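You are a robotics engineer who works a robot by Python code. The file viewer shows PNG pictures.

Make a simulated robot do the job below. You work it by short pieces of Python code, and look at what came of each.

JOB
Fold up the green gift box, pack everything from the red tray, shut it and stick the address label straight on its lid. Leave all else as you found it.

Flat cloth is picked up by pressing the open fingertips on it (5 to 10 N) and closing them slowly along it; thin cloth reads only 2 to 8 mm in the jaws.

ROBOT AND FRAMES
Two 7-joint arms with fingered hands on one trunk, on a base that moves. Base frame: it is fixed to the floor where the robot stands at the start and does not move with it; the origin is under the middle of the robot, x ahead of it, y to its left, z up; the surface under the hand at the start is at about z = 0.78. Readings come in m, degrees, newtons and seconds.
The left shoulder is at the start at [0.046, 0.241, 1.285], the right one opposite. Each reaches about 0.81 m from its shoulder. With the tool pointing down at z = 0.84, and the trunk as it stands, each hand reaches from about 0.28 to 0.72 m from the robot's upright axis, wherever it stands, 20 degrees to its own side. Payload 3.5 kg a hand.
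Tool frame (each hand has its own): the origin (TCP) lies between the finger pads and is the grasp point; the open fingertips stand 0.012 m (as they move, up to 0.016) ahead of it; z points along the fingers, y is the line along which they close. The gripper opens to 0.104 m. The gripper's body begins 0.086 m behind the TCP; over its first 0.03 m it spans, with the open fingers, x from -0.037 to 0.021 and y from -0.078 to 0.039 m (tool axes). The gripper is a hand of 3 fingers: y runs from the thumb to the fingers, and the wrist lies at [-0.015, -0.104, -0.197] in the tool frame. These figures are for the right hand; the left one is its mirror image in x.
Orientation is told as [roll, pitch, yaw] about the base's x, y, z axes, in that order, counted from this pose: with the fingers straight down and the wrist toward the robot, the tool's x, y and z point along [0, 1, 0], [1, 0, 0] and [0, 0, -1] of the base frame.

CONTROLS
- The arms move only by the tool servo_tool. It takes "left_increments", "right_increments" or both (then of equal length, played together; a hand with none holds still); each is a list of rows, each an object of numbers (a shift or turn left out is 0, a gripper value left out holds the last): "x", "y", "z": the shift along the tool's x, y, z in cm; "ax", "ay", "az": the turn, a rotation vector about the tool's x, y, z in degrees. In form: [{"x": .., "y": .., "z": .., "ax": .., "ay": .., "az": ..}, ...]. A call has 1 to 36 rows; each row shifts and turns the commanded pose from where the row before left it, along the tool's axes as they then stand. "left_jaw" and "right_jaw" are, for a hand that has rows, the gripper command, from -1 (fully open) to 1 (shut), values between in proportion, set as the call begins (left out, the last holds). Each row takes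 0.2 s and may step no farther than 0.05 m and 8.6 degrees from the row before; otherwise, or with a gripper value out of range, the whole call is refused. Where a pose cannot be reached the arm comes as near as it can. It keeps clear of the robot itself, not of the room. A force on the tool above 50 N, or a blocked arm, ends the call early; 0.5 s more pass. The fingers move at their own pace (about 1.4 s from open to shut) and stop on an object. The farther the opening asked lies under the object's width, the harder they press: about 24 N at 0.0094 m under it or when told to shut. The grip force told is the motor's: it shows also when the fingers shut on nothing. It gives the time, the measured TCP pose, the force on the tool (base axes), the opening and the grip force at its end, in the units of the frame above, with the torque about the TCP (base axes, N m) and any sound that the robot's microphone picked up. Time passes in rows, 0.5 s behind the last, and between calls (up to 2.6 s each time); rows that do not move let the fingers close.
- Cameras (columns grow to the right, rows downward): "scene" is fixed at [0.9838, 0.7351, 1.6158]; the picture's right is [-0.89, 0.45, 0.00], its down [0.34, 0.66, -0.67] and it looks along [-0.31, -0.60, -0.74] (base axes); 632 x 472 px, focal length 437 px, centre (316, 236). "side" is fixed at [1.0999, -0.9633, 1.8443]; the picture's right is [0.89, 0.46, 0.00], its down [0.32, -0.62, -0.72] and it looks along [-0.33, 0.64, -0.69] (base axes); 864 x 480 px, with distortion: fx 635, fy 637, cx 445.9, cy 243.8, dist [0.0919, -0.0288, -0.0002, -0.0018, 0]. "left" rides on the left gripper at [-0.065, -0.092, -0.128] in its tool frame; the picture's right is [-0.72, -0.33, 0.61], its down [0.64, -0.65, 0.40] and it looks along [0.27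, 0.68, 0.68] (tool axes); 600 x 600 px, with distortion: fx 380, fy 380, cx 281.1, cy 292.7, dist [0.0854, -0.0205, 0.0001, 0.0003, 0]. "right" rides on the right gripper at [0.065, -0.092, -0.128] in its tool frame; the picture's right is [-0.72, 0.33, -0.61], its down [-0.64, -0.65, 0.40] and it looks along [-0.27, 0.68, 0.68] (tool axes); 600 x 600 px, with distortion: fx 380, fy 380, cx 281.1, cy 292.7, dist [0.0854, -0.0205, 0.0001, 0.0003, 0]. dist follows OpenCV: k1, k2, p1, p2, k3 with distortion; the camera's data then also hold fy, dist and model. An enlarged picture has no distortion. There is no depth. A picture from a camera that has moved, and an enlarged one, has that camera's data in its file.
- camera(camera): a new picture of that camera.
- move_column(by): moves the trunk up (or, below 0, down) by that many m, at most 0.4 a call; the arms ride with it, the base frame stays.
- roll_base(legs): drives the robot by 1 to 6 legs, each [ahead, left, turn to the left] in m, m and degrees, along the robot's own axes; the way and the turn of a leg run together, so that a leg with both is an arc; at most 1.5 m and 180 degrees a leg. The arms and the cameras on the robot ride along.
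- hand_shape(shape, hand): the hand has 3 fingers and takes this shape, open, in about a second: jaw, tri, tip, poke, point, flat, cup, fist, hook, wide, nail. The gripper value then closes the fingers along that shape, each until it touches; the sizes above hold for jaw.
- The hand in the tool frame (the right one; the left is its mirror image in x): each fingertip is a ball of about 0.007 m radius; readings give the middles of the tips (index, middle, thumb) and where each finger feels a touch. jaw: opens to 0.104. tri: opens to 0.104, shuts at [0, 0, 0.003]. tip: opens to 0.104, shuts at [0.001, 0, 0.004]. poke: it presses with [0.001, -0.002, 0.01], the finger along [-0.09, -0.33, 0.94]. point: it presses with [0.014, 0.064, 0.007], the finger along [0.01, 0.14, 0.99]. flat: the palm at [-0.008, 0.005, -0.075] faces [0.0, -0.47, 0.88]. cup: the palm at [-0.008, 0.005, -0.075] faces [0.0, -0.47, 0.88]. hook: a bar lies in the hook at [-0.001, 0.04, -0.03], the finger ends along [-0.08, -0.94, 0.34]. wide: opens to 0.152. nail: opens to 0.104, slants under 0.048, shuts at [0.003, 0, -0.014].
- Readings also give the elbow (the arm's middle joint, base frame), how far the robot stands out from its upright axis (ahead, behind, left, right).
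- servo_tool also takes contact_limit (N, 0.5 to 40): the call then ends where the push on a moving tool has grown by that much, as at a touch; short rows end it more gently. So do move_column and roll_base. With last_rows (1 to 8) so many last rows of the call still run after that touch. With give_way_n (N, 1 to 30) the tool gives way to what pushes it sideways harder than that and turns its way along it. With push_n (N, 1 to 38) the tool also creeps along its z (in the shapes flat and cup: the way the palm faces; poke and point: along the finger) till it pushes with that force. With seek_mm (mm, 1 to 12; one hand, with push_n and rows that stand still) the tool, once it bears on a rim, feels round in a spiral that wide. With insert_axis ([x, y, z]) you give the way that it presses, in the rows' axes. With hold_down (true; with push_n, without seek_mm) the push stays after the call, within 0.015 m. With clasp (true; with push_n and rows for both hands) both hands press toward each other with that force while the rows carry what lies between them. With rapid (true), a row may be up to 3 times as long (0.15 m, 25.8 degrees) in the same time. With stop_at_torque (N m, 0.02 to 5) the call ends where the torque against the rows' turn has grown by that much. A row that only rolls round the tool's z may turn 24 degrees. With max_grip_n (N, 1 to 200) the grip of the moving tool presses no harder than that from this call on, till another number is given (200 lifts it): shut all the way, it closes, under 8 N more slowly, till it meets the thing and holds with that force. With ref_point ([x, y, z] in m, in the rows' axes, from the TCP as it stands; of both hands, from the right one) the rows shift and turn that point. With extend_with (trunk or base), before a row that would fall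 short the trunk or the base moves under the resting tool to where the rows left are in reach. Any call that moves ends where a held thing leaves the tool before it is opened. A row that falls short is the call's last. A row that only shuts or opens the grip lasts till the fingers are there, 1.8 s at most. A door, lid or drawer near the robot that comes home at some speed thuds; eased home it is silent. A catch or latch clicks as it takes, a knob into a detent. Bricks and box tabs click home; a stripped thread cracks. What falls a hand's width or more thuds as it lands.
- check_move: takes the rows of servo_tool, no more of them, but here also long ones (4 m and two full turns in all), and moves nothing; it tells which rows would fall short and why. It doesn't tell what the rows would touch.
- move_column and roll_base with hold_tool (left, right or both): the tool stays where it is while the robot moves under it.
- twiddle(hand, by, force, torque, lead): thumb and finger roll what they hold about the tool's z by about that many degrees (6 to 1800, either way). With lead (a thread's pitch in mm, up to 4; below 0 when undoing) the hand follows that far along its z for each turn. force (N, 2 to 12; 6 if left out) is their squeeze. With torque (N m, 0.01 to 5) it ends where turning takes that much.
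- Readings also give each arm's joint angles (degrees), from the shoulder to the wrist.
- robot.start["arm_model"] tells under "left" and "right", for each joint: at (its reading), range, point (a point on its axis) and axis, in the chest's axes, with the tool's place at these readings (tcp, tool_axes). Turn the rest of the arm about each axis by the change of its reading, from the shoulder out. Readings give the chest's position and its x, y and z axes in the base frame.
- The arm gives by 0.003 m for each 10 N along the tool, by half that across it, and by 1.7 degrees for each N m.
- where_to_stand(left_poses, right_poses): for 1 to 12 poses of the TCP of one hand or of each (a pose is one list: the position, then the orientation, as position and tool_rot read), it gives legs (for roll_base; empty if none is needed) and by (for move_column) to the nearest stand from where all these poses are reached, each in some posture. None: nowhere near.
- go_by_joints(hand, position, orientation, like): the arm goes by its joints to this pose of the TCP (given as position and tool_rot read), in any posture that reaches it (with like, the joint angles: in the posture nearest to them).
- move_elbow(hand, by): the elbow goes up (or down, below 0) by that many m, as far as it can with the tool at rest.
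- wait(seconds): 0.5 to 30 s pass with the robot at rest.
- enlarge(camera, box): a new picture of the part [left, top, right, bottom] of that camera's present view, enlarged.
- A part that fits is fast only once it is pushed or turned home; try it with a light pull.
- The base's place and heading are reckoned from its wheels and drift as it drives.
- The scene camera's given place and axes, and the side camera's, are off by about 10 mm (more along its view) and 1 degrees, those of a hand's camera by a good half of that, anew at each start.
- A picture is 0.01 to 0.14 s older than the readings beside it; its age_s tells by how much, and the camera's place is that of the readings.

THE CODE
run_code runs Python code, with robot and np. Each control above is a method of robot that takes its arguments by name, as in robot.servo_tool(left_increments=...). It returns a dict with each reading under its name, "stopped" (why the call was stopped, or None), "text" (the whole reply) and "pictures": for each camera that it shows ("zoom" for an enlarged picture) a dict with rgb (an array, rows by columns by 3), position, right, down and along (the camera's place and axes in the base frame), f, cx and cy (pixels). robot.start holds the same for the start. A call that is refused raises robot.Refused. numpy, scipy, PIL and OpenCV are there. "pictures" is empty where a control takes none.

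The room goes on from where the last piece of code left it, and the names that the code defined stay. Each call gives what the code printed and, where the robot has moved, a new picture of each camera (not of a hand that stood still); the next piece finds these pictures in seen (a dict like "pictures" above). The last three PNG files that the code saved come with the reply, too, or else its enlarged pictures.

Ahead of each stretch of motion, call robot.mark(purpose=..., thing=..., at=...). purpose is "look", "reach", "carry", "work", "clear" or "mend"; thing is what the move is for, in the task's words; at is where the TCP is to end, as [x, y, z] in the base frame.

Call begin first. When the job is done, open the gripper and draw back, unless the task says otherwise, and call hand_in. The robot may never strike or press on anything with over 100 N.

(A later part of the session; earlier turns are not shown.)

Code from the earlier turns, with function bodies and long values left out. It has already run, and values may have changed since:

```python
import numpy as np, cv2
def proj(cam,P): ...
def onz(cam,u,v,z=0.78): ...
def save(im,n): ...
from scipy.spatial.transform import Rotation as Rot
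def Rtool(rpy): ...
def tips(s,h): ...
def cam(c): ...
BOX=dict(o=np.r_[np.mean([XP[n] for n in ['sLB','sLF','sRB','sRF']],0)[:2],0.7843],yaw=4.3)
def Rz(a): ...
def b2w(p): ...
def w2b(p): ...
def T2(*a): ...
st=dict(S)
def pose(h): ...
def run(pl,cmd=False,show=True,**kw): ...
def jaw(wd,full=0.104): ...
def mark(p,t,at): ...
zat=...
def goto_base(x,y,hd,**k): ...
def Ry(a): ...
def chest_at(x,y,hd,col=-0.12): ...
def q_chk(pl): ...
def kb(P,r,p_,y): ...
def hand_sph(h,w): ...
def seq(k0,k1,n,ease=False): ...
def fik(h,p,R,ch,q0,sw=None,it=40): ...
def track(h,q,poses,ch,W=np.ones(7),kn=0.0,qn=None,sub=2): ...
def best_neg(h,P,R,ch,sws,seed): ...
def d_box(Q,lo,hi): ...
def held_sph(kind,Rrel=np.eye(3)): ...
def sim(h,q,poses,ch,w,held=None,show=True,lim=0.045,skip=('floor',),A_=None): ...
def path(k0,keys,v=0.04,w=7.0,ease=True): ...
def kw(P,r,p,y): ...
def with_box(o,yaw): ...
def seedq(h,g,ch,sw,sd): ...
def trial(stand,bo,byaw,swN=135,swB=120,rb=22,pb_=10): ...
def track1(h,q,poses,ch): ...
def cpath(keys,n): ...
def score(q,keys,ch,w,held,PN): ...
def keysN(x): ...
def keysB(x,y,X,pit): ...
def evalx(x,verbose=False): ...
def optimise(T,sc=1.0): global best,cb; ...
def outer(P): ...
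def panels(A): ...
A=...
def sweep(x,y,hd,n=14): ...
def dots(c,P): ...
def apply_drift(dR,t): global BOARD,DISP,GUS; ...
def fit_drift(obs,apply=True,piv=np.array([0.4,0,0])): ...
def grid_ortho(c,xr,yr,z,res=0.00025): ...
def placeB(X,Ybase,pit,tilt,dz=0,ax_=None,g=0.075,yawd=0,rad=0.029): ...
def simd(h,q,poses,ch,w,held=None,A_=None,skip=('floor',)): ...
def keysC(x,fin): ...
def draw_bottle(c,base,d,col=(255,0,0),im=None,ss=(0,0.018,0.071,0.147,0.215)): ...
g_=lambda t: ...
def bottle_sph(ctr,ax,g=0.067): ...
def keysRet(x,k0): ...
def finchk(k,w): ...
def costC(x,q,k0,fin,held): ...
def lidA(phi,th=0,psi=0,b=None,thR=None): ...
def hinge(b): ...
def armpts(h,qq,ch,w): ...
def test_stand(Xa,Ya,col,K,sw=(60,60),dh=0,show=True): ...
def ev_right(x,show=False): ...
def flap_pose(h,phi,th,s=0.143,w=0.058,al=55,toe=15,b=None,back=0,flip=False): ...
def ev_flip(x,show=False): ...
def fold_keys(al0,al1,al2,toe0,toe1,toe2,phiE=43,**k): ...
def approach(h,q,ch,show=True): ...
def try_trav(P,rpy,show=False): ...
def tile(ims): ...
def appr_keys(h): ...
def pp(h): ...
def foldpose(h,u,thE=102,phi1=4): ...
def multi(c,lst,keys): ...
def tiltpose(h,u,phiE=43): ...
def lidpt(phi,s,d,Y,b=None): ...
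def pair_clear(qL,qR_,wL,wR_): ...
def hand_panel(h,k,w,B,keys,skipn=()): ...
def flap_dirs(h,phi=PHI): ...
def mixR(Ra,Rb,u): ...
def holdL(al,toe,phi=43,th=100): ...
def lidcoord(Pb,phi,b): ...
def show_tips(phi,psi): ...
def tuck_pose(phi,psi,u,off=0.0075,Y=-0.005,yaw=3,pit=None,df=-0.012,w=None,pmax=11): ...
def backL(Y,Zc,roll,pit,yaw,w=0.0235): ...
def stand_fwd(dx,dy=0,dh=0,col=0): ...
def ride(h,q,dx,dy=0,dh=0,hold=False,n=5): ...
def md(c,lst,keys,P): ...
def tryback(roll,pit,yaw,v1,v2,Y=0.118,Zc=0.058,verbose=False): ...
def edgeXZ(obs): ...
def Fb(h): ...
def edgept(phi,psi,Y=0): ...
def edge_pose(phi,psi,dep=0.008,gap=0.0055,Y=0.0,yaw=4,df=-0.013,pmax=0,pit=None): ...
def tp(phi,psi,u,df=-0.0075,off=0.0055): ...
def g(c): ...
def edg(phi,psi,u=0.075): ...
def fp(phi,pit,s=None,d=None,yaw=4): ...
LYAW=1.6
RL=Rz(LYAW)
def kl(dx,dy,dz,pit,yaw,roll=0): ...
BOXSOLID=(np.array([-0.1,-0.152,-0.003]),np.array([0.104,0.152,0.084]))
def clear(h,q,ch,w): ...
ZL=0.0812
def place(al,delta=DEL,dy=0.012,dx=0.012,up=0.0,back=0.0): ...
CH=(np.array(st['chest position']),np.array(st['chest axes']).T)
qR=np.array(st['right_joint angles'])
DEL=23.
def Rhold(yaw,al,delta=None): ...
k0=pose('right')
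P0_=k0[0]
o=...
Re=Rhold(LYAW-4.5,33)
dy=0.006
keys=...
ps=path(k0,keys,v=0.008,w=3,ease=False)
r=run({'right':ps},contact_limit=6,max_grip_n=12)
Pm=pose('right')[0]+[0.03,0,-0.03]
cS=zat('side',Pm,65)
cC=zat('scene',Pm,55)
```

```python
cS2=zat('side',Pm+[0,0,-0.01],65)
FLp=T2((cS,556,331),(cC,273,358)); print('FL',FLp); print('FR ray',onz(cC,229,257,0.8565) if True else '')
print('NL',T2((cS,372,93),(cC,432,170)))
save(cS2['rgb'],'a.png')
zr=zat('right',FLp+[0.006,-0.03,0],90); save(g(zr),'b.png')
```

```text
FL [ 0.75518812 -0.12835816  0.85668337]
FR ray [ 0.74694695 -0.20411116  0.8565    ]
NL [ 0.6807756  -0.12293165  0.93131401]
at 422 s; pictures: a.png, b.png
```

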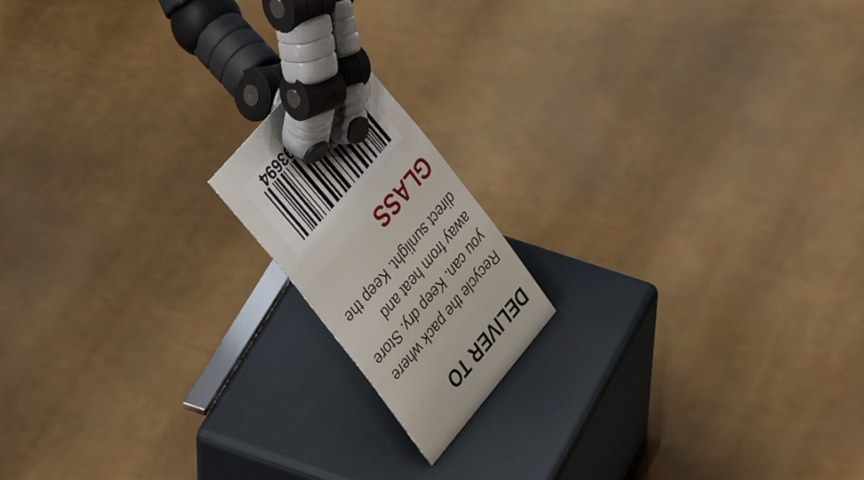

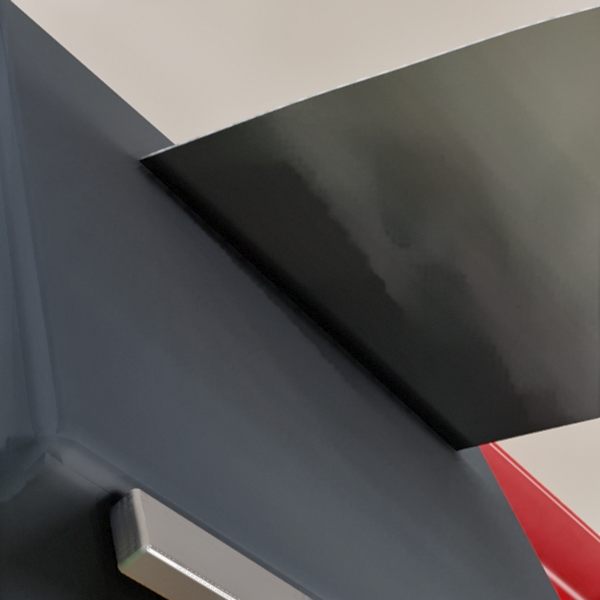

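```python
DEL=20.
def place2(X,h,al,Y=0.010,yaw=0): return (b2w([X,Y,ZL+h]),Rhold(BOX['yaw']+yaw,al))
for al in(30,35,40,45):
    for h in(0.03,0.022,0.016):
        k=place2(-0.037,h,al); Hs,r_,nm=hand_sph('right',0.0); Q=w2b(k[0]+Hs@k[1].T); d=d_box(Q,*BOXSOLID)-r_
        Hs,r_,nm=hand_sph('right',0.02); Q=w2b(k[0]+Hs@k[1].T); d2=d_box(Q,*BOXSOLID)-r_
        print(al,h,'wrist',w2b(k[0]+k[1]@[-0.015,-0.104,-0.197]).round(3),'clr %.0f %s; open %.0f %s'%(d.min()*1000,nm[d.argmin()],d2.min()*1000,nm[d2.argmin()]))
qL=np.array(st['left_joint angles'])
for x,y,hd in((-0.06,0.16,13),(-0.06,0.2,8),(-0.06,0.22,0),(-0.08,0.18,5),(-0.08,0.22,0),(-0.08,0.25,-5)):
    ch=chest_at(x,y,hd,0); out=[]
    for kk in(place2(0.01,0.10,42),place2(-0.037,0.02,42),place2(-0.07,0.03,42)):
        q,e,P=fik('right',*kk,ch,[40,10,-60,90,-20,-90,120],sw=70); wr=Rz(-hd)@(P[5]-[x,y,0]); out.append('%s e%.0f wr%s'%(q.round(0),e*1000,wr.round(2)))
    kL=kb([0.05,0,0.092],0,-15,-70); q2,e2,P2=fik('left',*kL,ch,qL,sw=55)
    print(x,y,hd,'\n   '.join(out),'\n   L',q2.round(0),'%.3f'%np.linalg.norm(P2[5]-P2[1]))
```

```text
30 0.03 wrist [-0.254  0.063  0.116] clr 4 thP; open -1 thP
30 0.022 wrist [-0.254  0.063  0.108] clr -4 thP; open -9 thP
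30 0.016 wrist [-0.254  0.063  0.102] clr -10 thP; open -12 thP
35 0.03 wrist [-0.252  0.063  0.135] clr 7 thP; open 3 thP
35 0.022 wrist [-0.252  0.063  0.127] clr -1 thP; open -5 thP
35 0.016 wrist [-0.252  0.063  0.121] clr -7 thP; open -11 thP
40 0.03 wrist [-0.25   0.063  0.154] clr 11 thP; open 5 th
40 0.022 wrist [-0.25   0.063  0.146] clr 3 thP; open -3 th
40 0.016 wrist [-0.25   0.063  0.14 ] clr -3 thP; open -8 th
45 0.03 wrist [-0.245  0.063  0.172] clr 13 th; open 5 th
45 0.022 wrist [-0.245  0.063  0.164] clr 5 th; open -3 th
45 0.016 wrist [-0.245  0.063  0.158] clr -1 th; open -8 th
-0.06 0.16 13 [  54.   13.  -99.   96.  -34. -111.   90.] e0 wr[ 0.29 -0.01  1.02]
   [  48.    8. -109.   85.  -34. -113.  103.] e0 wr[ 0.24 -0.01  0.94]
   [  49.    7. -114.   92.  -33. -115.  103.] e31 wr[ 0.21 -0.    0.95] 
   L [ 57.   1. -67.  46.  91. -40. -57.] 0.556
-0.06 0.2 8 [  53.   16.  -99.   99.  -36. -106.   89.] e0 wr[ 0.28 -0.02  1.02]
   [  47.   12. -109.   89.  -38. -109.  101.] e0 wr[ 0.24 -0.02  0.94]
   [  48.   11. -114.   95.  -37. -115.  101.] e10 wr[ 0.2  -0.02  0.95] 
   L [ 55.   4. -67.  53.  83. -37. -46.] 0.545
-0.06 0.22 0 [  54.   12. -100.   96.  -37. -100.   89.] e0 wr[ 0.28 -0.    1.02]
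   [  48.    9. -110.   87.  -40. -102.  100.] e0 wr[ 0.24 -0.01  0.94]
   [  49.   10. -114.   94.  -40. -110.  100.] e0 wr[ 0.2  -0.02  0.95] 
   L [ 51.  13. -63.  65.  71. -36. -32.] 0.519
-0.08 0.18 5 [  55.    9.  -98.   90.  -34. -101.   90.] e0 wr[0.3  0.01 1.02]
   [  48.    6. -107.   81.  -37. -103.  101.] e0 wr[0.26 0.01 0.94]
   [  49.    6. -111.   88.  -36. -110.  100.] e0 wr[0.23 0.   0.95] 
   L [ 55.   8. -63.  52.  85. -38. -50.] 0.547
-0.08 0.22 0 [ 54.  12. -98.  93. -36. -96.  89.] e0 wr[ 0.3  -0.    1.02]
   [  48.    9. -107.   84.  -41.  -98.  100.] e0 wr[ 0.26 -0.01  0.94]
   [  48.   10. -111.   92.  -40. -105.   99.] e0 wr[ 0.22 -0.02  0.95] 
   L [ 53.  10. -63.  57.  77. -36. -39.] 0.536
-0.08 0.25 -5 [ 54.  12. -98.  93. -37. -90.  88.] e0 wr[ 0.3  -0.01  1.02]
   [  47.   11. -106.   85.  -43.  -93.   99.] e0 wr[ 0.26 -0.02  0.94]
   [  48.   12. -110.   93.  -43. -100.   98.] e0 wr[ 0.23 -0.03  0.95] 
   L [ 51.  14. -62.  63.  69. -34. -29.] 0.526
at 422 s; pictures: none, as the robot has not moved
```

```python
S1=(-0.085,0.22,0.0); x0,y0,h0=st['robot x, y, heading']
def predrive(k):
    Rr=Rz(h0-S1[2]); return (Rr@(k[0]-[S1[0],S1[1],0])+[x0,y0,0],Rr@k[1])
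kRc=predrive(place2(0.015,0.15,42)); kLc=predrive(kb([0.06,0.125,0.16],0,-15,-72))
k0=pose('right'); CH=(np.array(st['chest position']),np.array(st['chest axes']).T); qR=np.array(st['right_joint angles']); qL=np.array(st['left_joint angles'])
keysR=[(k0[0]+[0.002,0.006,0.035],k0[1]),(np.array([0.67,-0.10,1.005]),mixR(k0[1],kRc[1],0.1)),(np.array([0.58,0.04,1.025]),mixR(k0[1],kRc[1],0.6)),kRc]
psR=path(k0,keysR,v=0.028,w=5); psL=seq(pose('left'),kLc,len(psR),True)
pl={'left':psL,'right':psR}; print(len(psR),q_chk(pl),kRc[0],kLc[0])
oR=track('right',qR,psR,CH,sub=1); oL=track('left',qL,psL,CH,sub=1)
for a,b_,k in zip(oR,oL,psR): print(k[0].round(3),a[0].round(0),clear('right',a[0],CH,0.0)[0]['board'],pair_clear(b_[0],a[0],0.03,0.0))
```

```text
15 every row is in reach [0.51549615 0.17145123 1.0155    ] [0.51625537 0.29493979 0.9443    ]
[ 0.692 -0.145  0.941] [ 53.  33. -88.  65. -39. -79. 113.] 21 fore 284 idxP/cam
[ 0.692 -0.142  0.958] [ 54.  35. -88.  69. -38. -80. 110.] 22 fore 275 idxP/cam
[ 0.69  -0.133  0.976] [ 56.  37. -87.  74. -37. -81. 107.] 25 fore 263 idxP/cam
[ 0.68  -0.117  0.995] [ 57.  38. -87.  80. -36. -83. 103.] 34 fore 244 idxP/cam
[ 0.665 -0.092  1.007] [ 57.  38. -87.  86. -36. -86.  99.] 46 fore 221 idxP/cam
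[ 0.646 -0.062  1.015] [ 57.  38. -88.  92. -35. -88.  96.] 60 fore 198 idxP/cam
[ 0.623 -0.029  1.02 ] [ 58.  36. -88.  97. -35. -91.  92.] 72 fore 178 idxP/cam
[0.601 0.006 1.024] [ 57.  34. -89. 101. -35. -93.  89.] 82 fore 163 idxP/cam
[0.58  0.04  1.025] [ 57.  31. -90. 103. -35. -95.  87.] 79 upper 155 idxP/cam
[0.562 0.073 1.025] [ 57.  27. -91. 104. -35. -96.  85.] 75 upper 151 idxP/cam
[0.548 0.101 1.023] [ 57.  23. -91. 103. -35. -96.  84.] 76 upper 142 idxP/idx
[0.537 0.125 1.021] [ 57.  20. -92. 102. -35. -96.  83.] 79 upper 116 idxP/idx
[0.528 0.143 1.019] [ 57.  18. -92. 101. -34. -96.  82.] 84 upper 97 idxP/idx
[0.521 0.158 1.017] [ 57.  16. -92. 100. -34. -96.  82.] 89 upper 82 idxP/idx
[0.515 0.171 1.015] [ 57.  14. -92.  99. -34. -95.  82.] 94 upper 70 idxP/idx
at 422 s; pictures: scene, side
```

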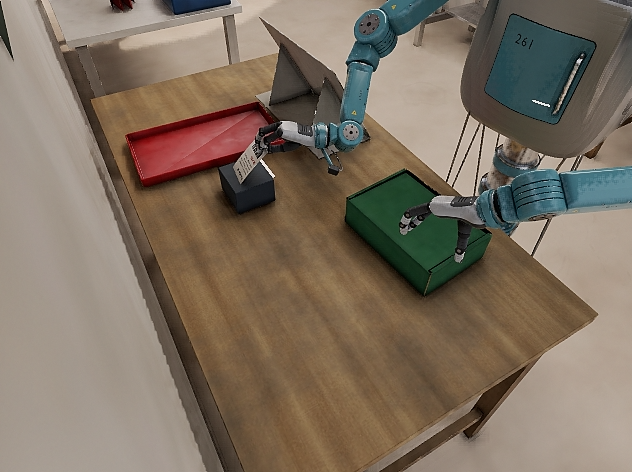

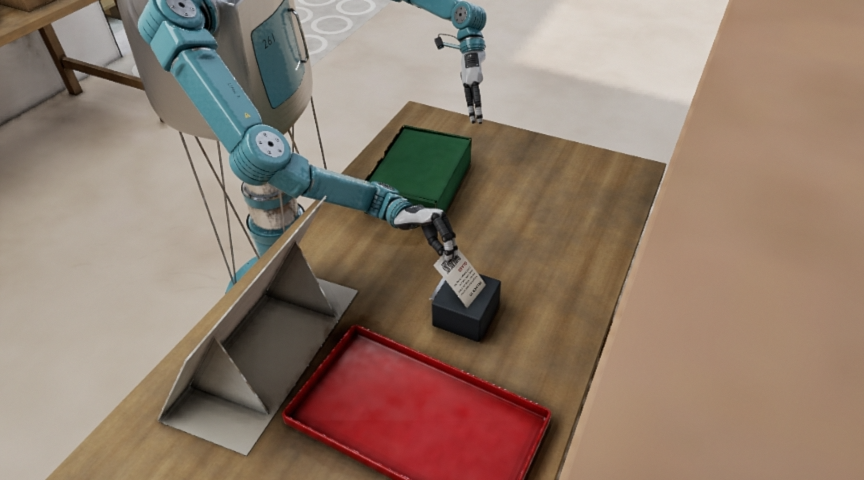

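```python
kLc=predrive(kb([0.06,0.15,0.165],0,-15,-72))
psL=seq(pose('left'),kLc,len(psR),True); pl={'left':psL,'right':psR}
mark('carry','address label',kRc[0])
r=run(pl,left_jaw=jaw(0.004))
print(st['right_fingertips'], r.get('heard'))
Pm=pose('right')[0]+[0.03,0,-0.04]
cS=zat('side',Pm,60); cC=zat('scene',Pm,65)
save(cS['rgb'],'a.png'); save(cC['rgb'],'b.png')
```

```text
t 425.4 stopped: None
  left [0.5082, 0.3182, 0.9501] box [0.095  0.1265 0.1658] [-0.3, -15.0, -50.8] F [-0.2, 0.4, 0.6] w 0.0423 g 0.0 q [57.6, 34.4, -62.4, 75.3, 94.5, -44.6, -45.1]
  right [0.5144, 0.1716, 1.0165] box [ 0.0812 -0.0196  0.2322] [-20.2, -47.8, 21.3] F [-0.9, -0.6, 0.1] w 0.0008 g 12.5 q [56.9, 13.8, -92.5, 99.5, -33.8, -95.8, 81.4]
   right_touch [[0.0062, -0.0004, 0.0023], [-0.0105, -0.0006, 0.0013], [0.0003, -0.0023, 0.0031]]
   left joints allow a turn about the tool's z of [50.0, -190.0]
   right joints allow a turn about the tool's z of [70.0, -280.0]
[[0.0057, 0.003, 0.0031], [-0.0107, 0.0036, 0.0033], [0.0004, -0.0045, 0.0015]] None
at 425 s; pictures: scene, right, left, side, a.png, b.png
```

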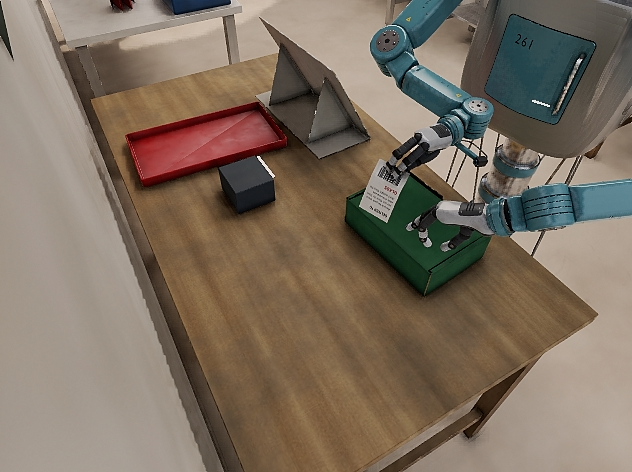

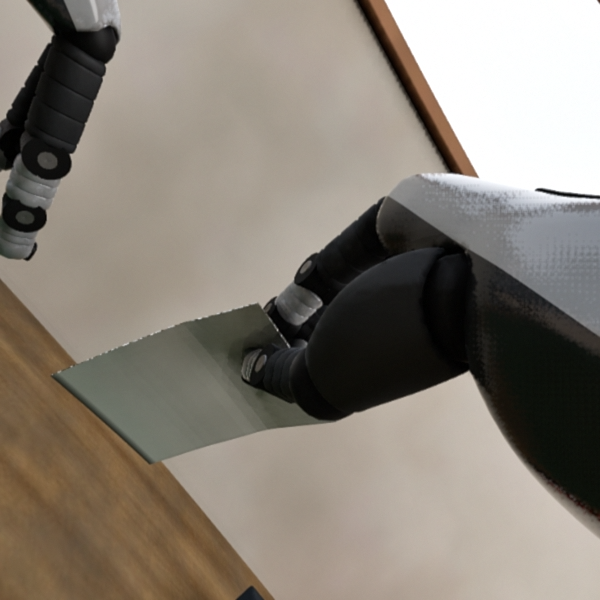

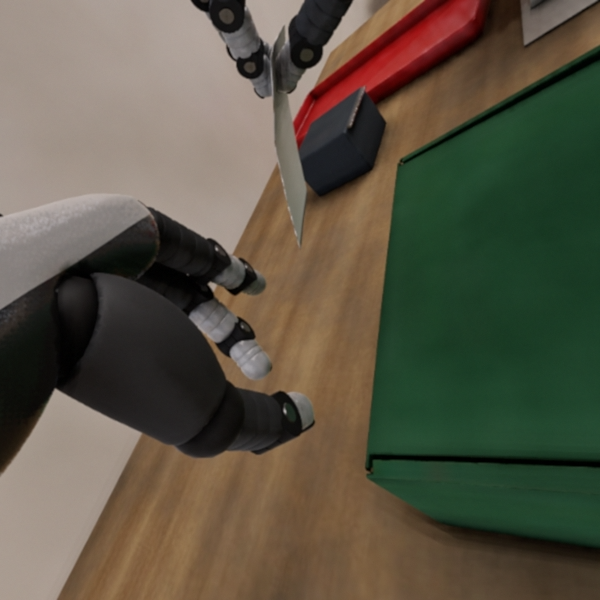

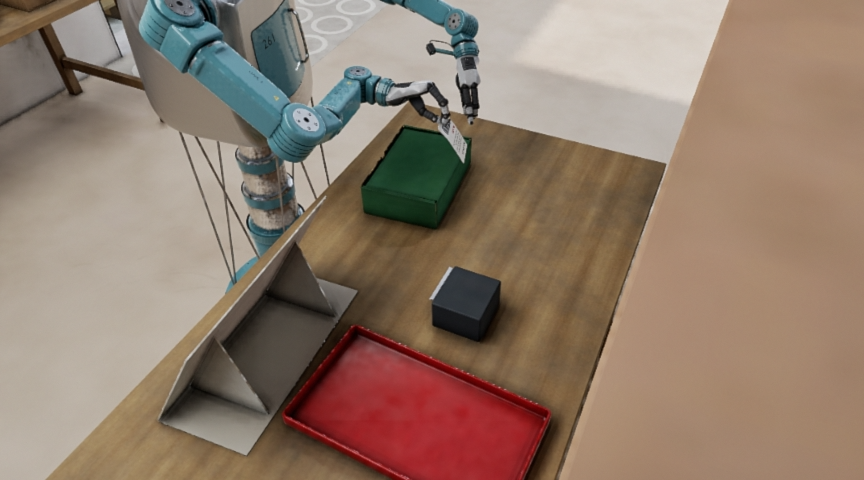

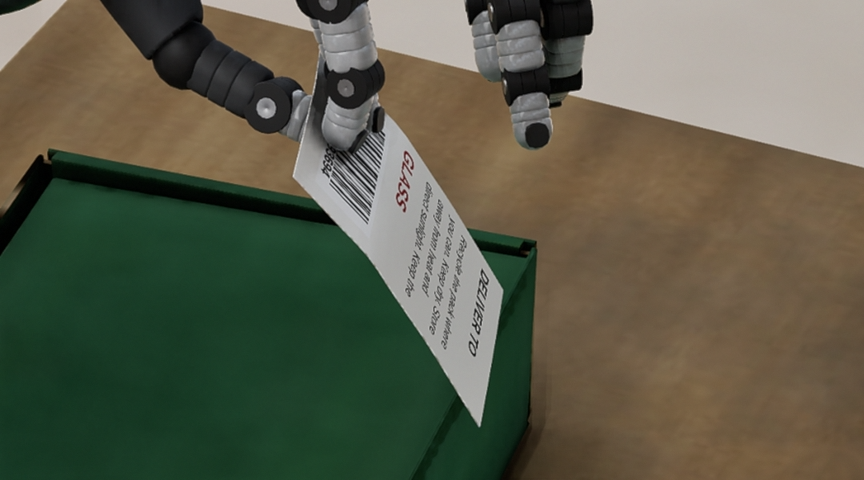

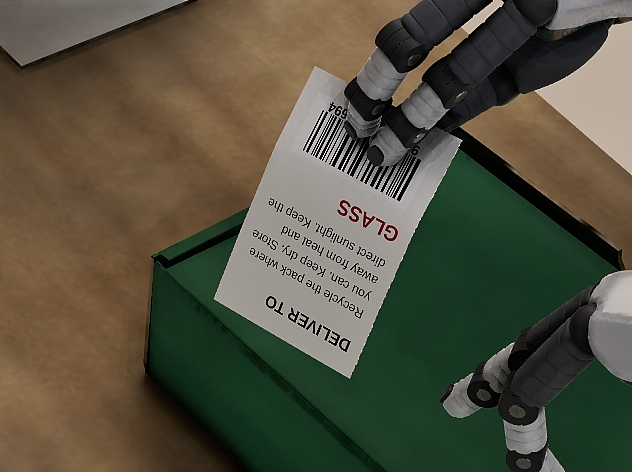

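```python
print(st['left_fingertips'],st.get('left_touch'))
k=pose('right'); cr=cam('right')
NRp=T2((cS,293,177),(cC,315,66)); FRp=T2((cS,480,427),(cC,214,299)); FLp=T2((cS,503,291),(cC,351,378)); NLp=T2((cr,259,303),(cC,462,141))
print(np.linalg.norm(FLp-FRp),np.linalg.norm(NLp-NRp),np.linalg.norm(NRp-FRp),np.linalg.norm(NLp-FLp))
for n,P in(('NL',NLp),('NR',NRp),('FR',FRp),('FL',FLp)): print(n,P.round(4),'tool',(k[1].T@(P-k[0])).round(4),'box',w2b(P).round(4))
e=FLp-FRp; print('far edge yaw',np.degrees(np.arctan2(-e[0],e[1])),'tilt',np.degrees(np.arcsin(e[2]/np.linalg.norm(e))))
a=(FLp+FRp-NLp-NRp)/2; print('axis yaw',np.degrees(np.arctan2(a[1],a[0])),'slope',np.degrees(np.arcsin(a[2]/np.linalg.norm(a))))
print(proj(cr,np.array([FLp,FRp,NLp])))
print(tips(st,'right'))
save(dots(cS,tips(st,'right')),'a.png'); save(dots(cC,tips(st,'right')),'b.png')
```

```text
[[-0.0063, 0.0553, 0.0043], [0.0112, 0.0086, 0.0045], [-0.0007, -0.0239, 0.0032]] None
0.07565904825588958 0.07764766172095086 0.11280453161061431 0.11169880070064964
NL [0.4952 0.1952 1.0264] tool [ 0.0225  0.001  -0.0227] box [0.0654 0.0064 0.2421]
NR [0.5188 0.1213 1.0243] tool [-0.051  -0.0037  0.002 ] box [ 0.0787 -0.0701  0.24  ]
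FR [0.5755 0.1436 0.9294] tool [-0.0132 -0.0331  0.1041] box [ 0.138  -0.0557  0.1451]
FL [0.5505 0.215  0.9314] tool [ 0.058  -0.0299  0.0786] box [0.1229 0.0185 0.1471]
far edge yaw 19.29998088142511 tilt 1.4874581490525676
axis yaw 20.60630206148353 slope -57.765387025572984
[[ 55.68790471 384.25125771]
 [155.10563326 473.57490997]
 [262.40711798 303.35063181]]
[[0.51808964 0.17763124 1.01544608]
 [0.52030214 0.16190001 1.01956836]
 [0.51270247 0.17078516 1.01212799]]
at 427 s; pictures: a.png, b.png
```

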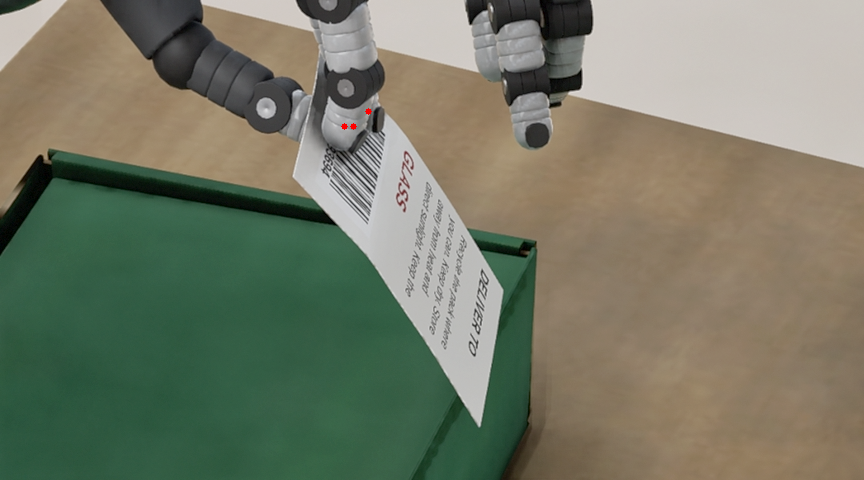

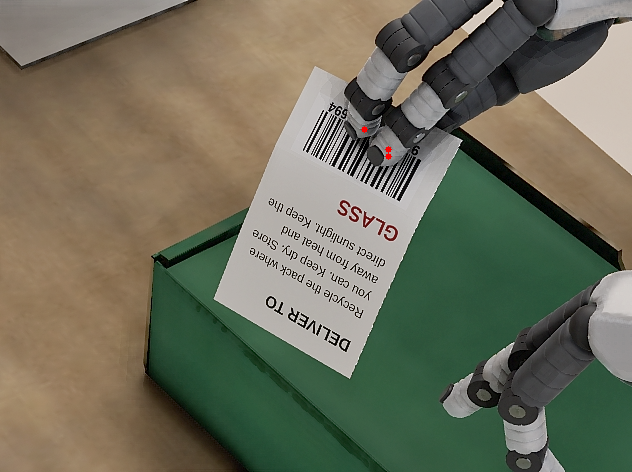

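```python
INH={n:k[1].T@(P-k[0]) for n,P in(('NL',NLp),('NR',NRp),('FR',FRp),('FL',FLp))}
A_keep=dict(A); A.update(lidA(91.3,90,92)); s1_=np.linspace(0.2,1,6)[:,None]; s2_=np.linspace(0.15,1,7)[:,None]
try: sweep(*S1)
except Exception as e: print('sweep',e)
mark('carry','address label',place2(0.015,0.15,42)[0])
r=goto_base(*S1)
CH=(np.array(st['chest position']),np.array(st['chest axes']).T); print(st['robot x, y, heading'],st['left_fingertips'])
Pm=b2w([0.02,0,0.13])
cS=zat('side',Pm,90); cC=zat('scene',Pm,95)
TT=np.vstack([tips(st,'right'),tips(st,'left')])
save(dots(cS,TT),'a.png'); save(dots(cC,TT),'b.png')
```

```text
left end tcp [[0.48 0.31 0.96]] [('b', np.float64(0.074), np.float64(0.0), 'th'), ('lid', np.float64(0.071), np.float64(0.0), 'th'), ('oL', np.float64(0.067), np.float64(0.0), 'th'), ('iL', np.float64(0.068), np.float64(0.0), 'th'), ('dL', np.float64(0.071), np.float64(0.0), 'th')]
right end tcp [[0.45 0.2  1.02]] []
axis path [[-0.03, 0.11], [-0.05, 0.15], [-0.07, 0.18], [-0.08, 0.21]]
t 429.5 stopped: None
  left [0.4684, 0.3343, 0.9505] box [0.0578 0.1478 0.1662] [-0.2, -14.9, -63.9] F [-0.4, 0.7, 0.4] w 0.0052 g 0.0 q [57.6, 34.4, -62.4, 75.3, 94.5, -44.6, -45.1]
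  right [0.4419, 0.1892, 1.0158] box [0.0118 0.0077 0.2315] [-20.3, -47.7, 8.2] F [0.1, 1.1, -0.4] w 0.0009 g 12.5 q [56.9, 13.8, -92.4, 99.4, -33.7, -95.7, 81.4]
   right_touch [[0.0057, -0.0008, 0.002], [-0.0105, -0.0012, 0.0023], [0.0004, -0.0008, 0.0018]]
[-0.0891, 0.2215, 0.5] [[-0.0059, 0.0109, 0.0035], [0.0112, 0.0086, 0.0045], [0.0, -0.0074, 0.0027]]
at 429 s; pictures: scene, right, left, side, a.png, b.png
```

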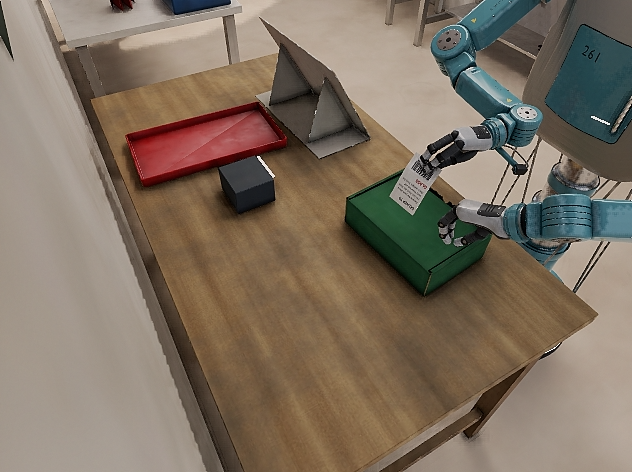

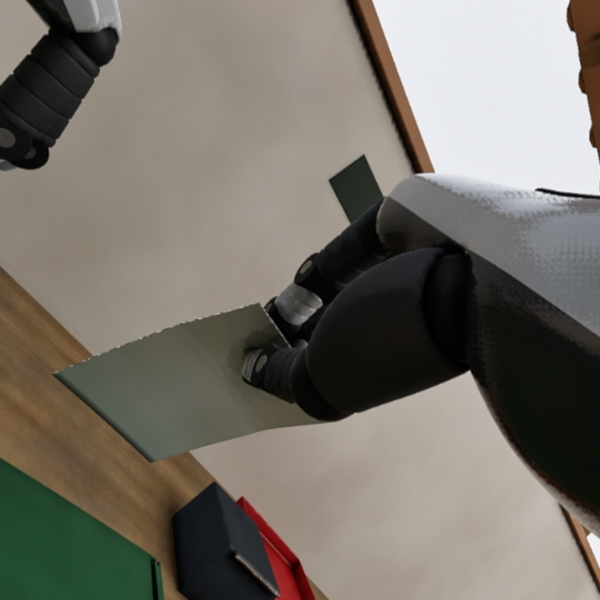

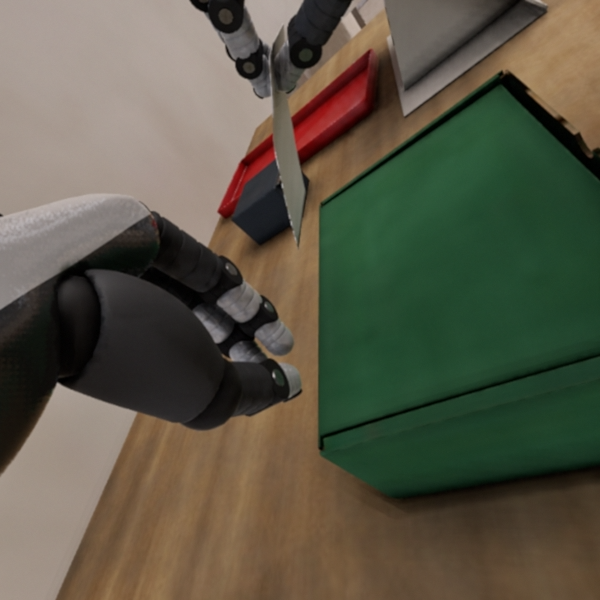

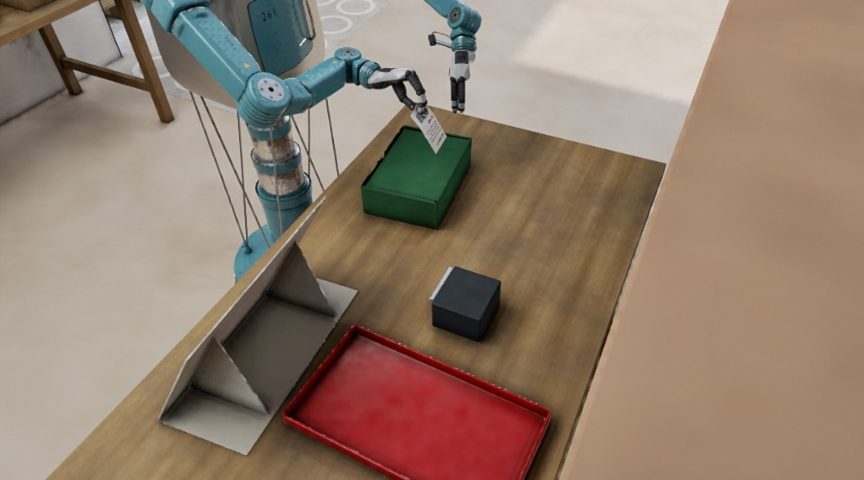

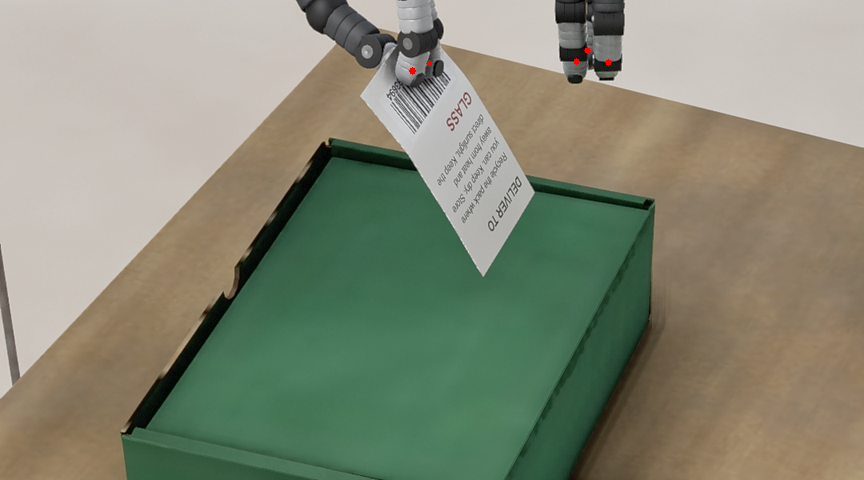

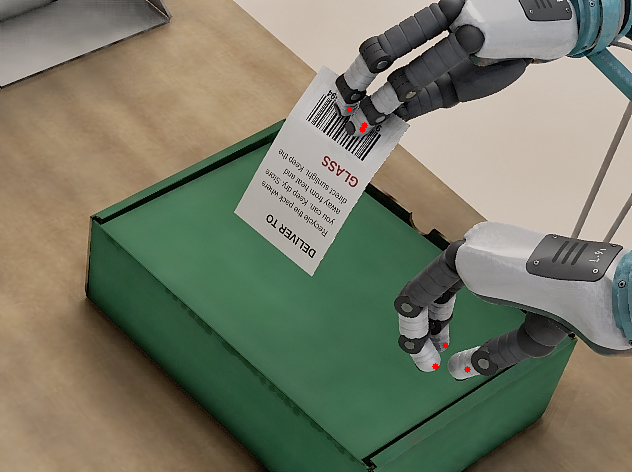

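```python
bS=zat('side',b2w([0,0,0.075]),100); bC=zat('scene',b2w([0,0,0.075]),95)
CORN=b2w(np.array([[-0.0985,0.1505,0.083],[-0.0985,-0.1505,0.083],[0.103,-0.1505,0.083],[0.103,0.1505,0.083]]))
save(dots(bS,CORN),'a.png'); save(dots(bC,CORN),'b.png')
print(proj(bS,CORN).round(1),proj(bC,CORN).round(1))
k=pose('right'); Fm=k[0]+k[1]@(INH['FL']+INH['FR'])/2
lS=zat('side',Fm,30); lC=zat('scene',Fm,26)
save(tile([lS['rgb'],lC['rgb']]),'c.png')
```

```text
[[369.1  68. ]
 [176.  350.6]
 [514.  423. ]
 [671.8 123.9]] [[583.3 297.4]
 [274.8  67.9]
 [ 74.2 169.6]
 [373.8 437.6]]
at 429 s; pictures: a.png, b.png, c.png
```

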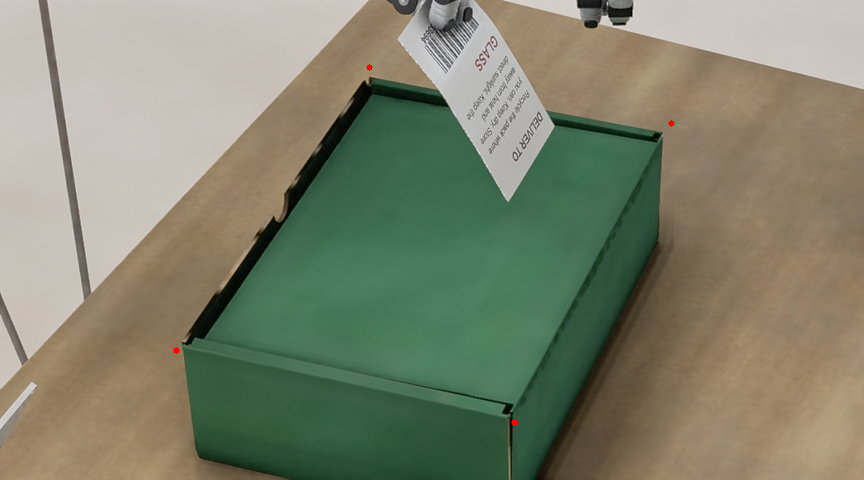

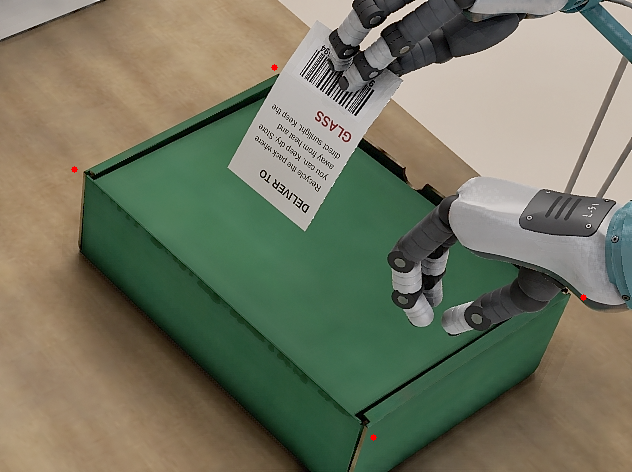

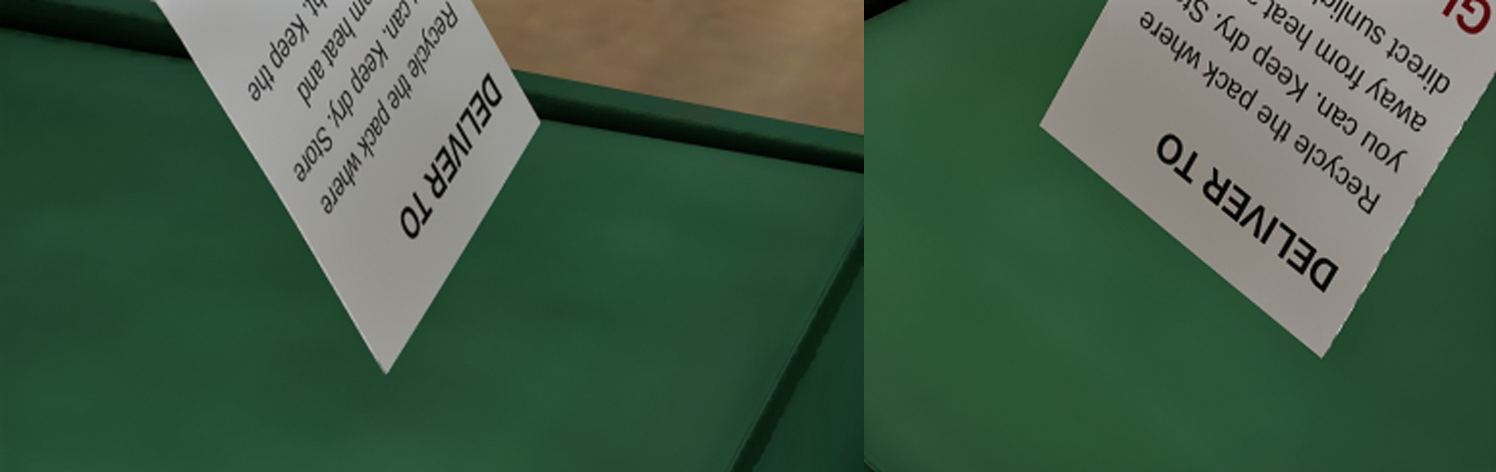

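```python
BR=T2((bS,511,414),(bC,84,174)); BL=T2((bS,662,134),(bC,364,424)); FLb=T2((bS,368,80),(bC,568,292))
FRb=onz(bS,183,343,BR[2])
for n,P in(('BR',BR),('BL',BL),('FL',FLb),('FR',FRb)): print(n,w2b(P).round(4))
for e in(BL-BR,FLb-FRb): print('yaw',np.degrees(np.arctan2(-e[0],e[1])))
for e in(BL-FLb,BR-FRb): print('yaw',np.degrees(np.arctan2(e[1],e[0])))
FRp=T2((lS,386,374),(lC,1040-864,125)); FLp=T2((lS,541,123),(lC,1322-864,357)); NRp=T2((bS,398,39),(bC,317,20))
e=FLp-FRp; print(np.linalg.norm(e),'far edge yaw',np.degrees(np.arctan2(-e[0],e[1])),'tilt',np.degrees(np.arcsin(e[2]/np.linalg.norm(e))))
a=FRp-NRp; print('axis yaw',np.degrees(np.arctan2(a[1],a[0])),np.linalg.norm(a))
for n,P in(('NR',NRp),('FR',FRp),('FL',FLp)): print(n,'tool',(k[1].T@(P-k[0])).round(4),'box',w2b(P).round(4))
```

```text
BR [ 0.0991 -0.1433  0.0823]
BL [0.1    0.1393 0.0824]
FL [-0.0956  0.1405  0.0811]
FR [-0.0981 -0.142   0.0823]
yaw 7.6388219463396565
yaw 7.314308628139452
yaw 7.463030242073274
yaw 7.463941331471107
0.07553996689519007 far edge yaw 6.05465641014733 tilt 1.6782300487503325
axis yaw 8.410306399851823 0.11279648974652369
NR tool [-0.0506 -0.0007  0.0034] box [ 0.001  -0.041   0.2406]
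FR tool [-0.0125 -0.0293  0.1057] box [ 0.0624 -0.0403  0.146 ]
FL tool [ 0.0585 -0.0258  0.08  ] box [0.0648 0.0351 0.1482]
at 429 s; pictures: none, as the robot has not moved
```

```python
BOX['yaw']=7.46
k=pose('right'); Fc=k[1].T@((FLp+FRp)/2-k[0]); ex=Rz(BOX['yaw'])@[1,0,0]; ey=Rz(BOX['yaw'])@[0,1,0]
R1=Rz(1.45)@Rot.from_rotvec(np.radians(-1.7)*ex).as_matrix()@k[1]
Cc=w2b((BR+BL+FLb+FRb)/4); print(Cc)
E=np.array([0.061,Cc[1],0.0817]); v0=Rz(-BOX['yaw'])@(-R1@Fc); print(v0,np.hypot(v0[0],v0[2]),np.degrees(np.arctan2(v0[2],-v0[0])))
def lay(th,rad,dal=0): return (b2w(E+[-rad*np.cos(np.radians(th)),v0[1],rad*np.sin(np.radians(th))]),Rot.from_rotvec(np.radians(dal)*ey).as_matrix()@R1)
th0=np.degrees(np.arctan2(v0[2],-v0[0])); r0=np.hypot(v0[0],v0[2])
kT=lay(th0,r0); kAb=(kT[0]+[0,0,0.012],kT[1])
psA=seq(k,kAb,4,True)+seq(kAb,kT,2)
arc=[lay(a,np.interp(a,[16,30,42,th0],[r0-0.0015,r0+0.0002,r0+0.0008,r0]),np.interp(a,[16,th0],[-1,0])) for a in (55,51,47,42,37,32,27,23,19.5,17,16)]
print(q_chk({'right':psA+arc}))
for kk in arc[-3:]:
    Hs,r_,nm=hand_sph('right',0.0); Q=w2b(kk[0]+Hs@kk[1].T); d=d_box(Q,*BOXSOLID)-r_; print(w2b(kk[0]).round(4),'%.0f %s'%(d.min()*1000,nm[d.argmin()]))
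qR=np.array(st['right_joint angles']); qL=np.array(st['left_joint angles'])
oR=track('right',qR,psA+arc,CH,sub=1); print(oR[-1][0].round(0))
for yaw,pit in((-72,-15),(-72,-5),(-85,-5),(-90,0),(-60,-10)):
    kL=kb([0.047,0.0,0.093],0,pit,yaw); oL=track('left',qL,seq(pose('left'),kL,8),CH,sub=1); print(yaw,pit,oL[-1][0].round(0),'%.3f %.3f'%(oL[-1][2],np.linalg.norm(oL[-1][1][5]-oL[-1][1][1])),pair_clear(oL[-1][0],oR[-1][0],0.005,0.0),pair_clear(oL[-1][0],oR[-1][0],0.035,0.03))
```

```text
[ 0.00135075 -0.00138868  0.08203894]
[-0.05218691  0.01115562  0.08402688] 0.09891405559031238 58.15665913977902
every row is in reach
[-0.0312  0.0098  0.1144] 14 thP
[-0.0323  0.0098  0.1102] 10 thP
[-0.0326  0.0098  0.1086] 9 thP
[  45.   10. -102.   83.  -45.  -93.   96.]
-72 -15 [ 57.   8. -67.  50.  89. -35. -49.] 0.000 0.549 32 cam/idxP 32 cam/idxP
-72 -5 [ 63.   4. -72.  45.  83. -42. -38.] 0.000 0.558 26 cam/idxP 26 cam/idxP
-85 -5 [ 66.  -5. -66.  23.  96. -52. -70.] 0.000 0.580 46 thB/idxP 43 thP/idx
-90 0 [ 68.  -9. -69.  18.  96. -57. -72.] 0.038 0.582 37 thB/idxP 34 thP/idx
-60 -10 [ 59.  10. -74.  59.  63. -33. -10.] 0.000 0.534 3 cam/idxP 3 cam/idxP
at 429 s; pictures: scene, side
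```

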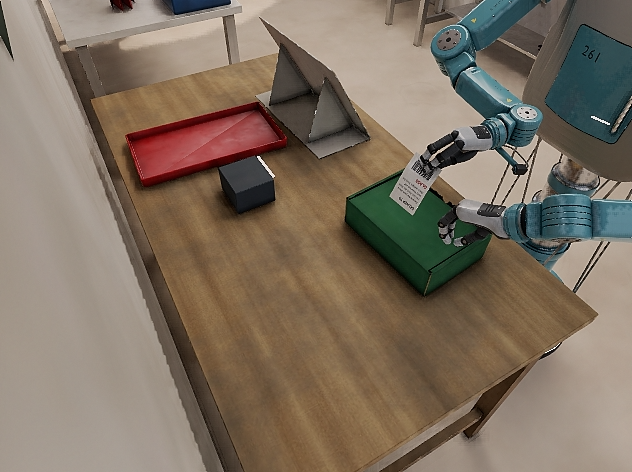

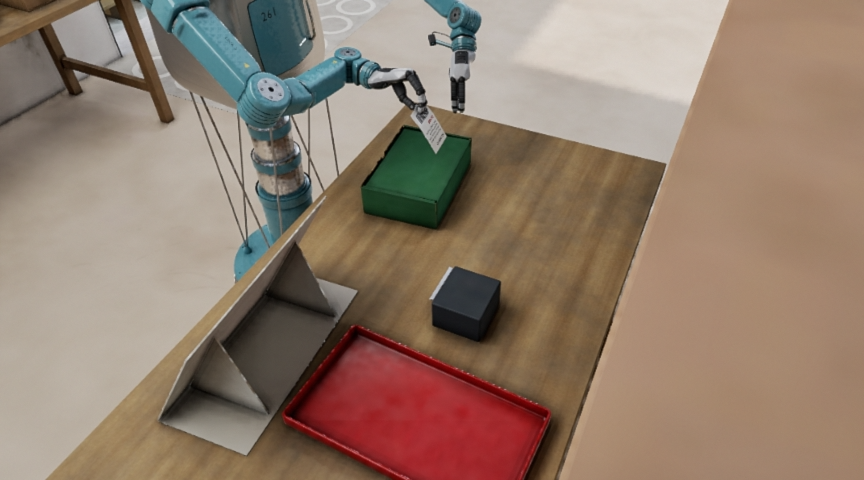

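```python
mark('carry','address label',arc[-1][0])
r=run({'right':psA+arc[:5]})
print(r.get('heard'))
Pm=b2w([0.02,0,0.10])
lS=zat('side',Pm,50); lC=zat('scene',Pm,48); cl=cam('left')
EE=b2w(np.array([E+[0,0.0378,0],E-[0,0.0378,0]]))
save(dots(lS,EE),'a.png'); save(dots(lC,EE),'b.png')
```

```text
t 432.1 stopped: None
  left [0.4683, 0.3344, 0.9505] box [0.0568 0.1483 0.1662] [-0.2, -14.9, -63.9] F [-0.6, 0.2, -0.1] w 0.0045 g 0.1 q [57.6, 34.4, -62.4, 75.3, 94.5, -44.6, -45.0]
  right [0.4133, 0.1888, 0.9274] box [-0.0167  0.0111  0.1431] [-22.8, -48.4, 11.9] F [0.4, 0.3, 0.3] w 0.0009 g 11.8 q [48.2, 12.0, -98.9, 88.2, -43.2, -92.6, 91.3]
   right_touch [[0.0062, -0.0013, 0.0019], [-0.0115, -0.001, 0.0018], [-0.0003, -0.0017, 0.0025]]
   right joints allow a turn about the tool's z of [70.0, -130.0]
None
at 432 s; pictures: scene, right, side, a.png, b.png
```

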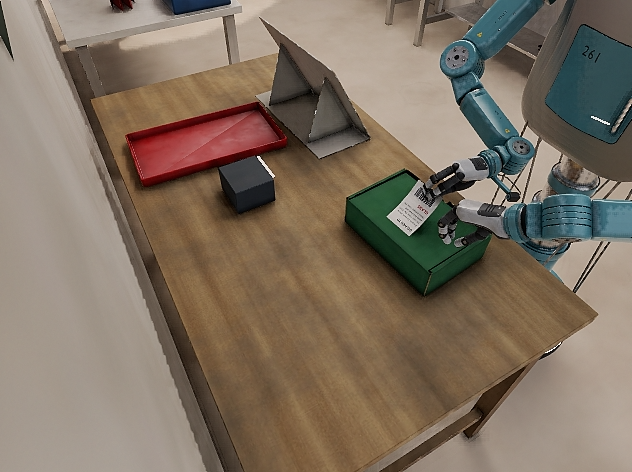

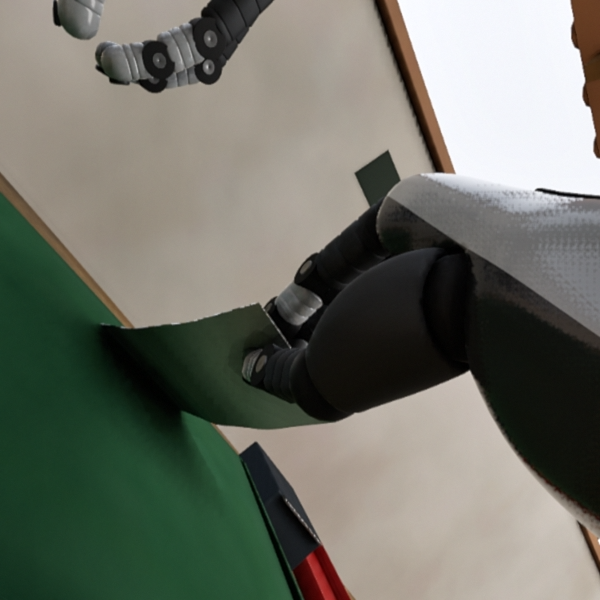

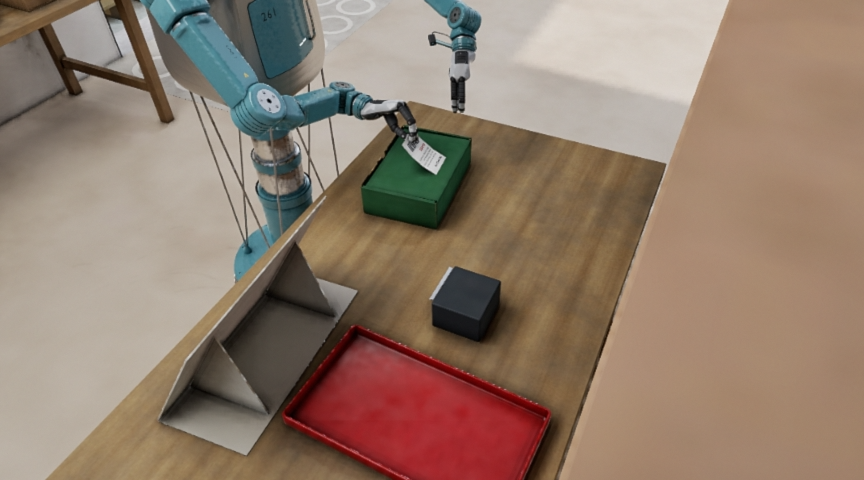

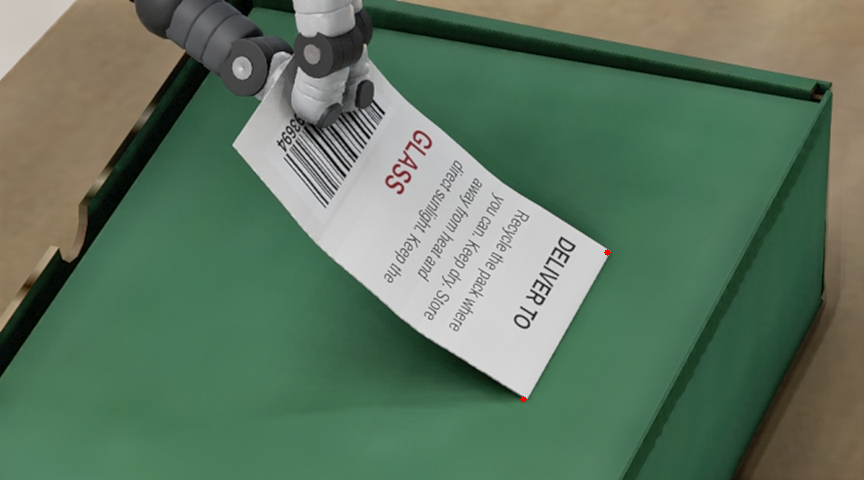

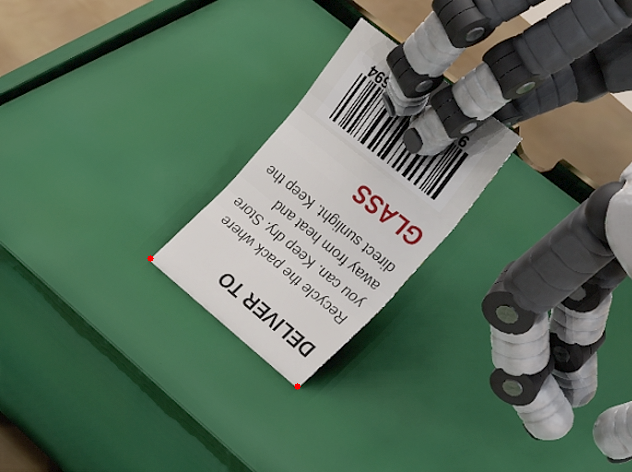

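```python
CH=(np.array(st['chest position']),np.array(st['chest axes']).T); qR=np.array(st['right_joint angles']); qL=np.array(st['left_joint angles'])
OL=(0,-7,-76); kLh=kb([0.044,0.0,0.103],*OL)
psL=path(pose('left'),[kb([0.052,0.06,0.14],0,-11,-74),kb([0.045,0.008,0.116],0,-8,-76),kLh],v=0.02,w=4)
psR=arc[5:]+[arc[-1]]*max(0,len(psL)-len(arc[5:])); psL=psL+[kLh]*(len(psR)-len(psL))
pl={'left':psL,'right':psR}; print(len(psL),q_chk(pl))
oR=track('right',qR,psR,CH,sub=1); oL=track('left',qL,psL,CH,sub=1)
print([pair_clear(b_[0],a[0],0.005,0.0) for a,b_ in zip(oR,oL)],[round(b_[2],4) for b_ in oL])
```

```text
9 every row is in reach
['94 idxP/idxP', '89 idxP/idxP', '80 idxP/idxP', '70 idx/idxP', '62 idx/idx', '54 idx/idx', '47 thP/idxP', '42 thB/idxP', '37 thB/idxP'] [np.float64(0.0), np.float64(0.0), np.float64(0.0), np.float64(0.0), np.float64(0.0), np.float64(0.0), np.float64(0.0), np.float64(0.0), np.float64(0.0)]
at 432 s; pictures: scene, side
```

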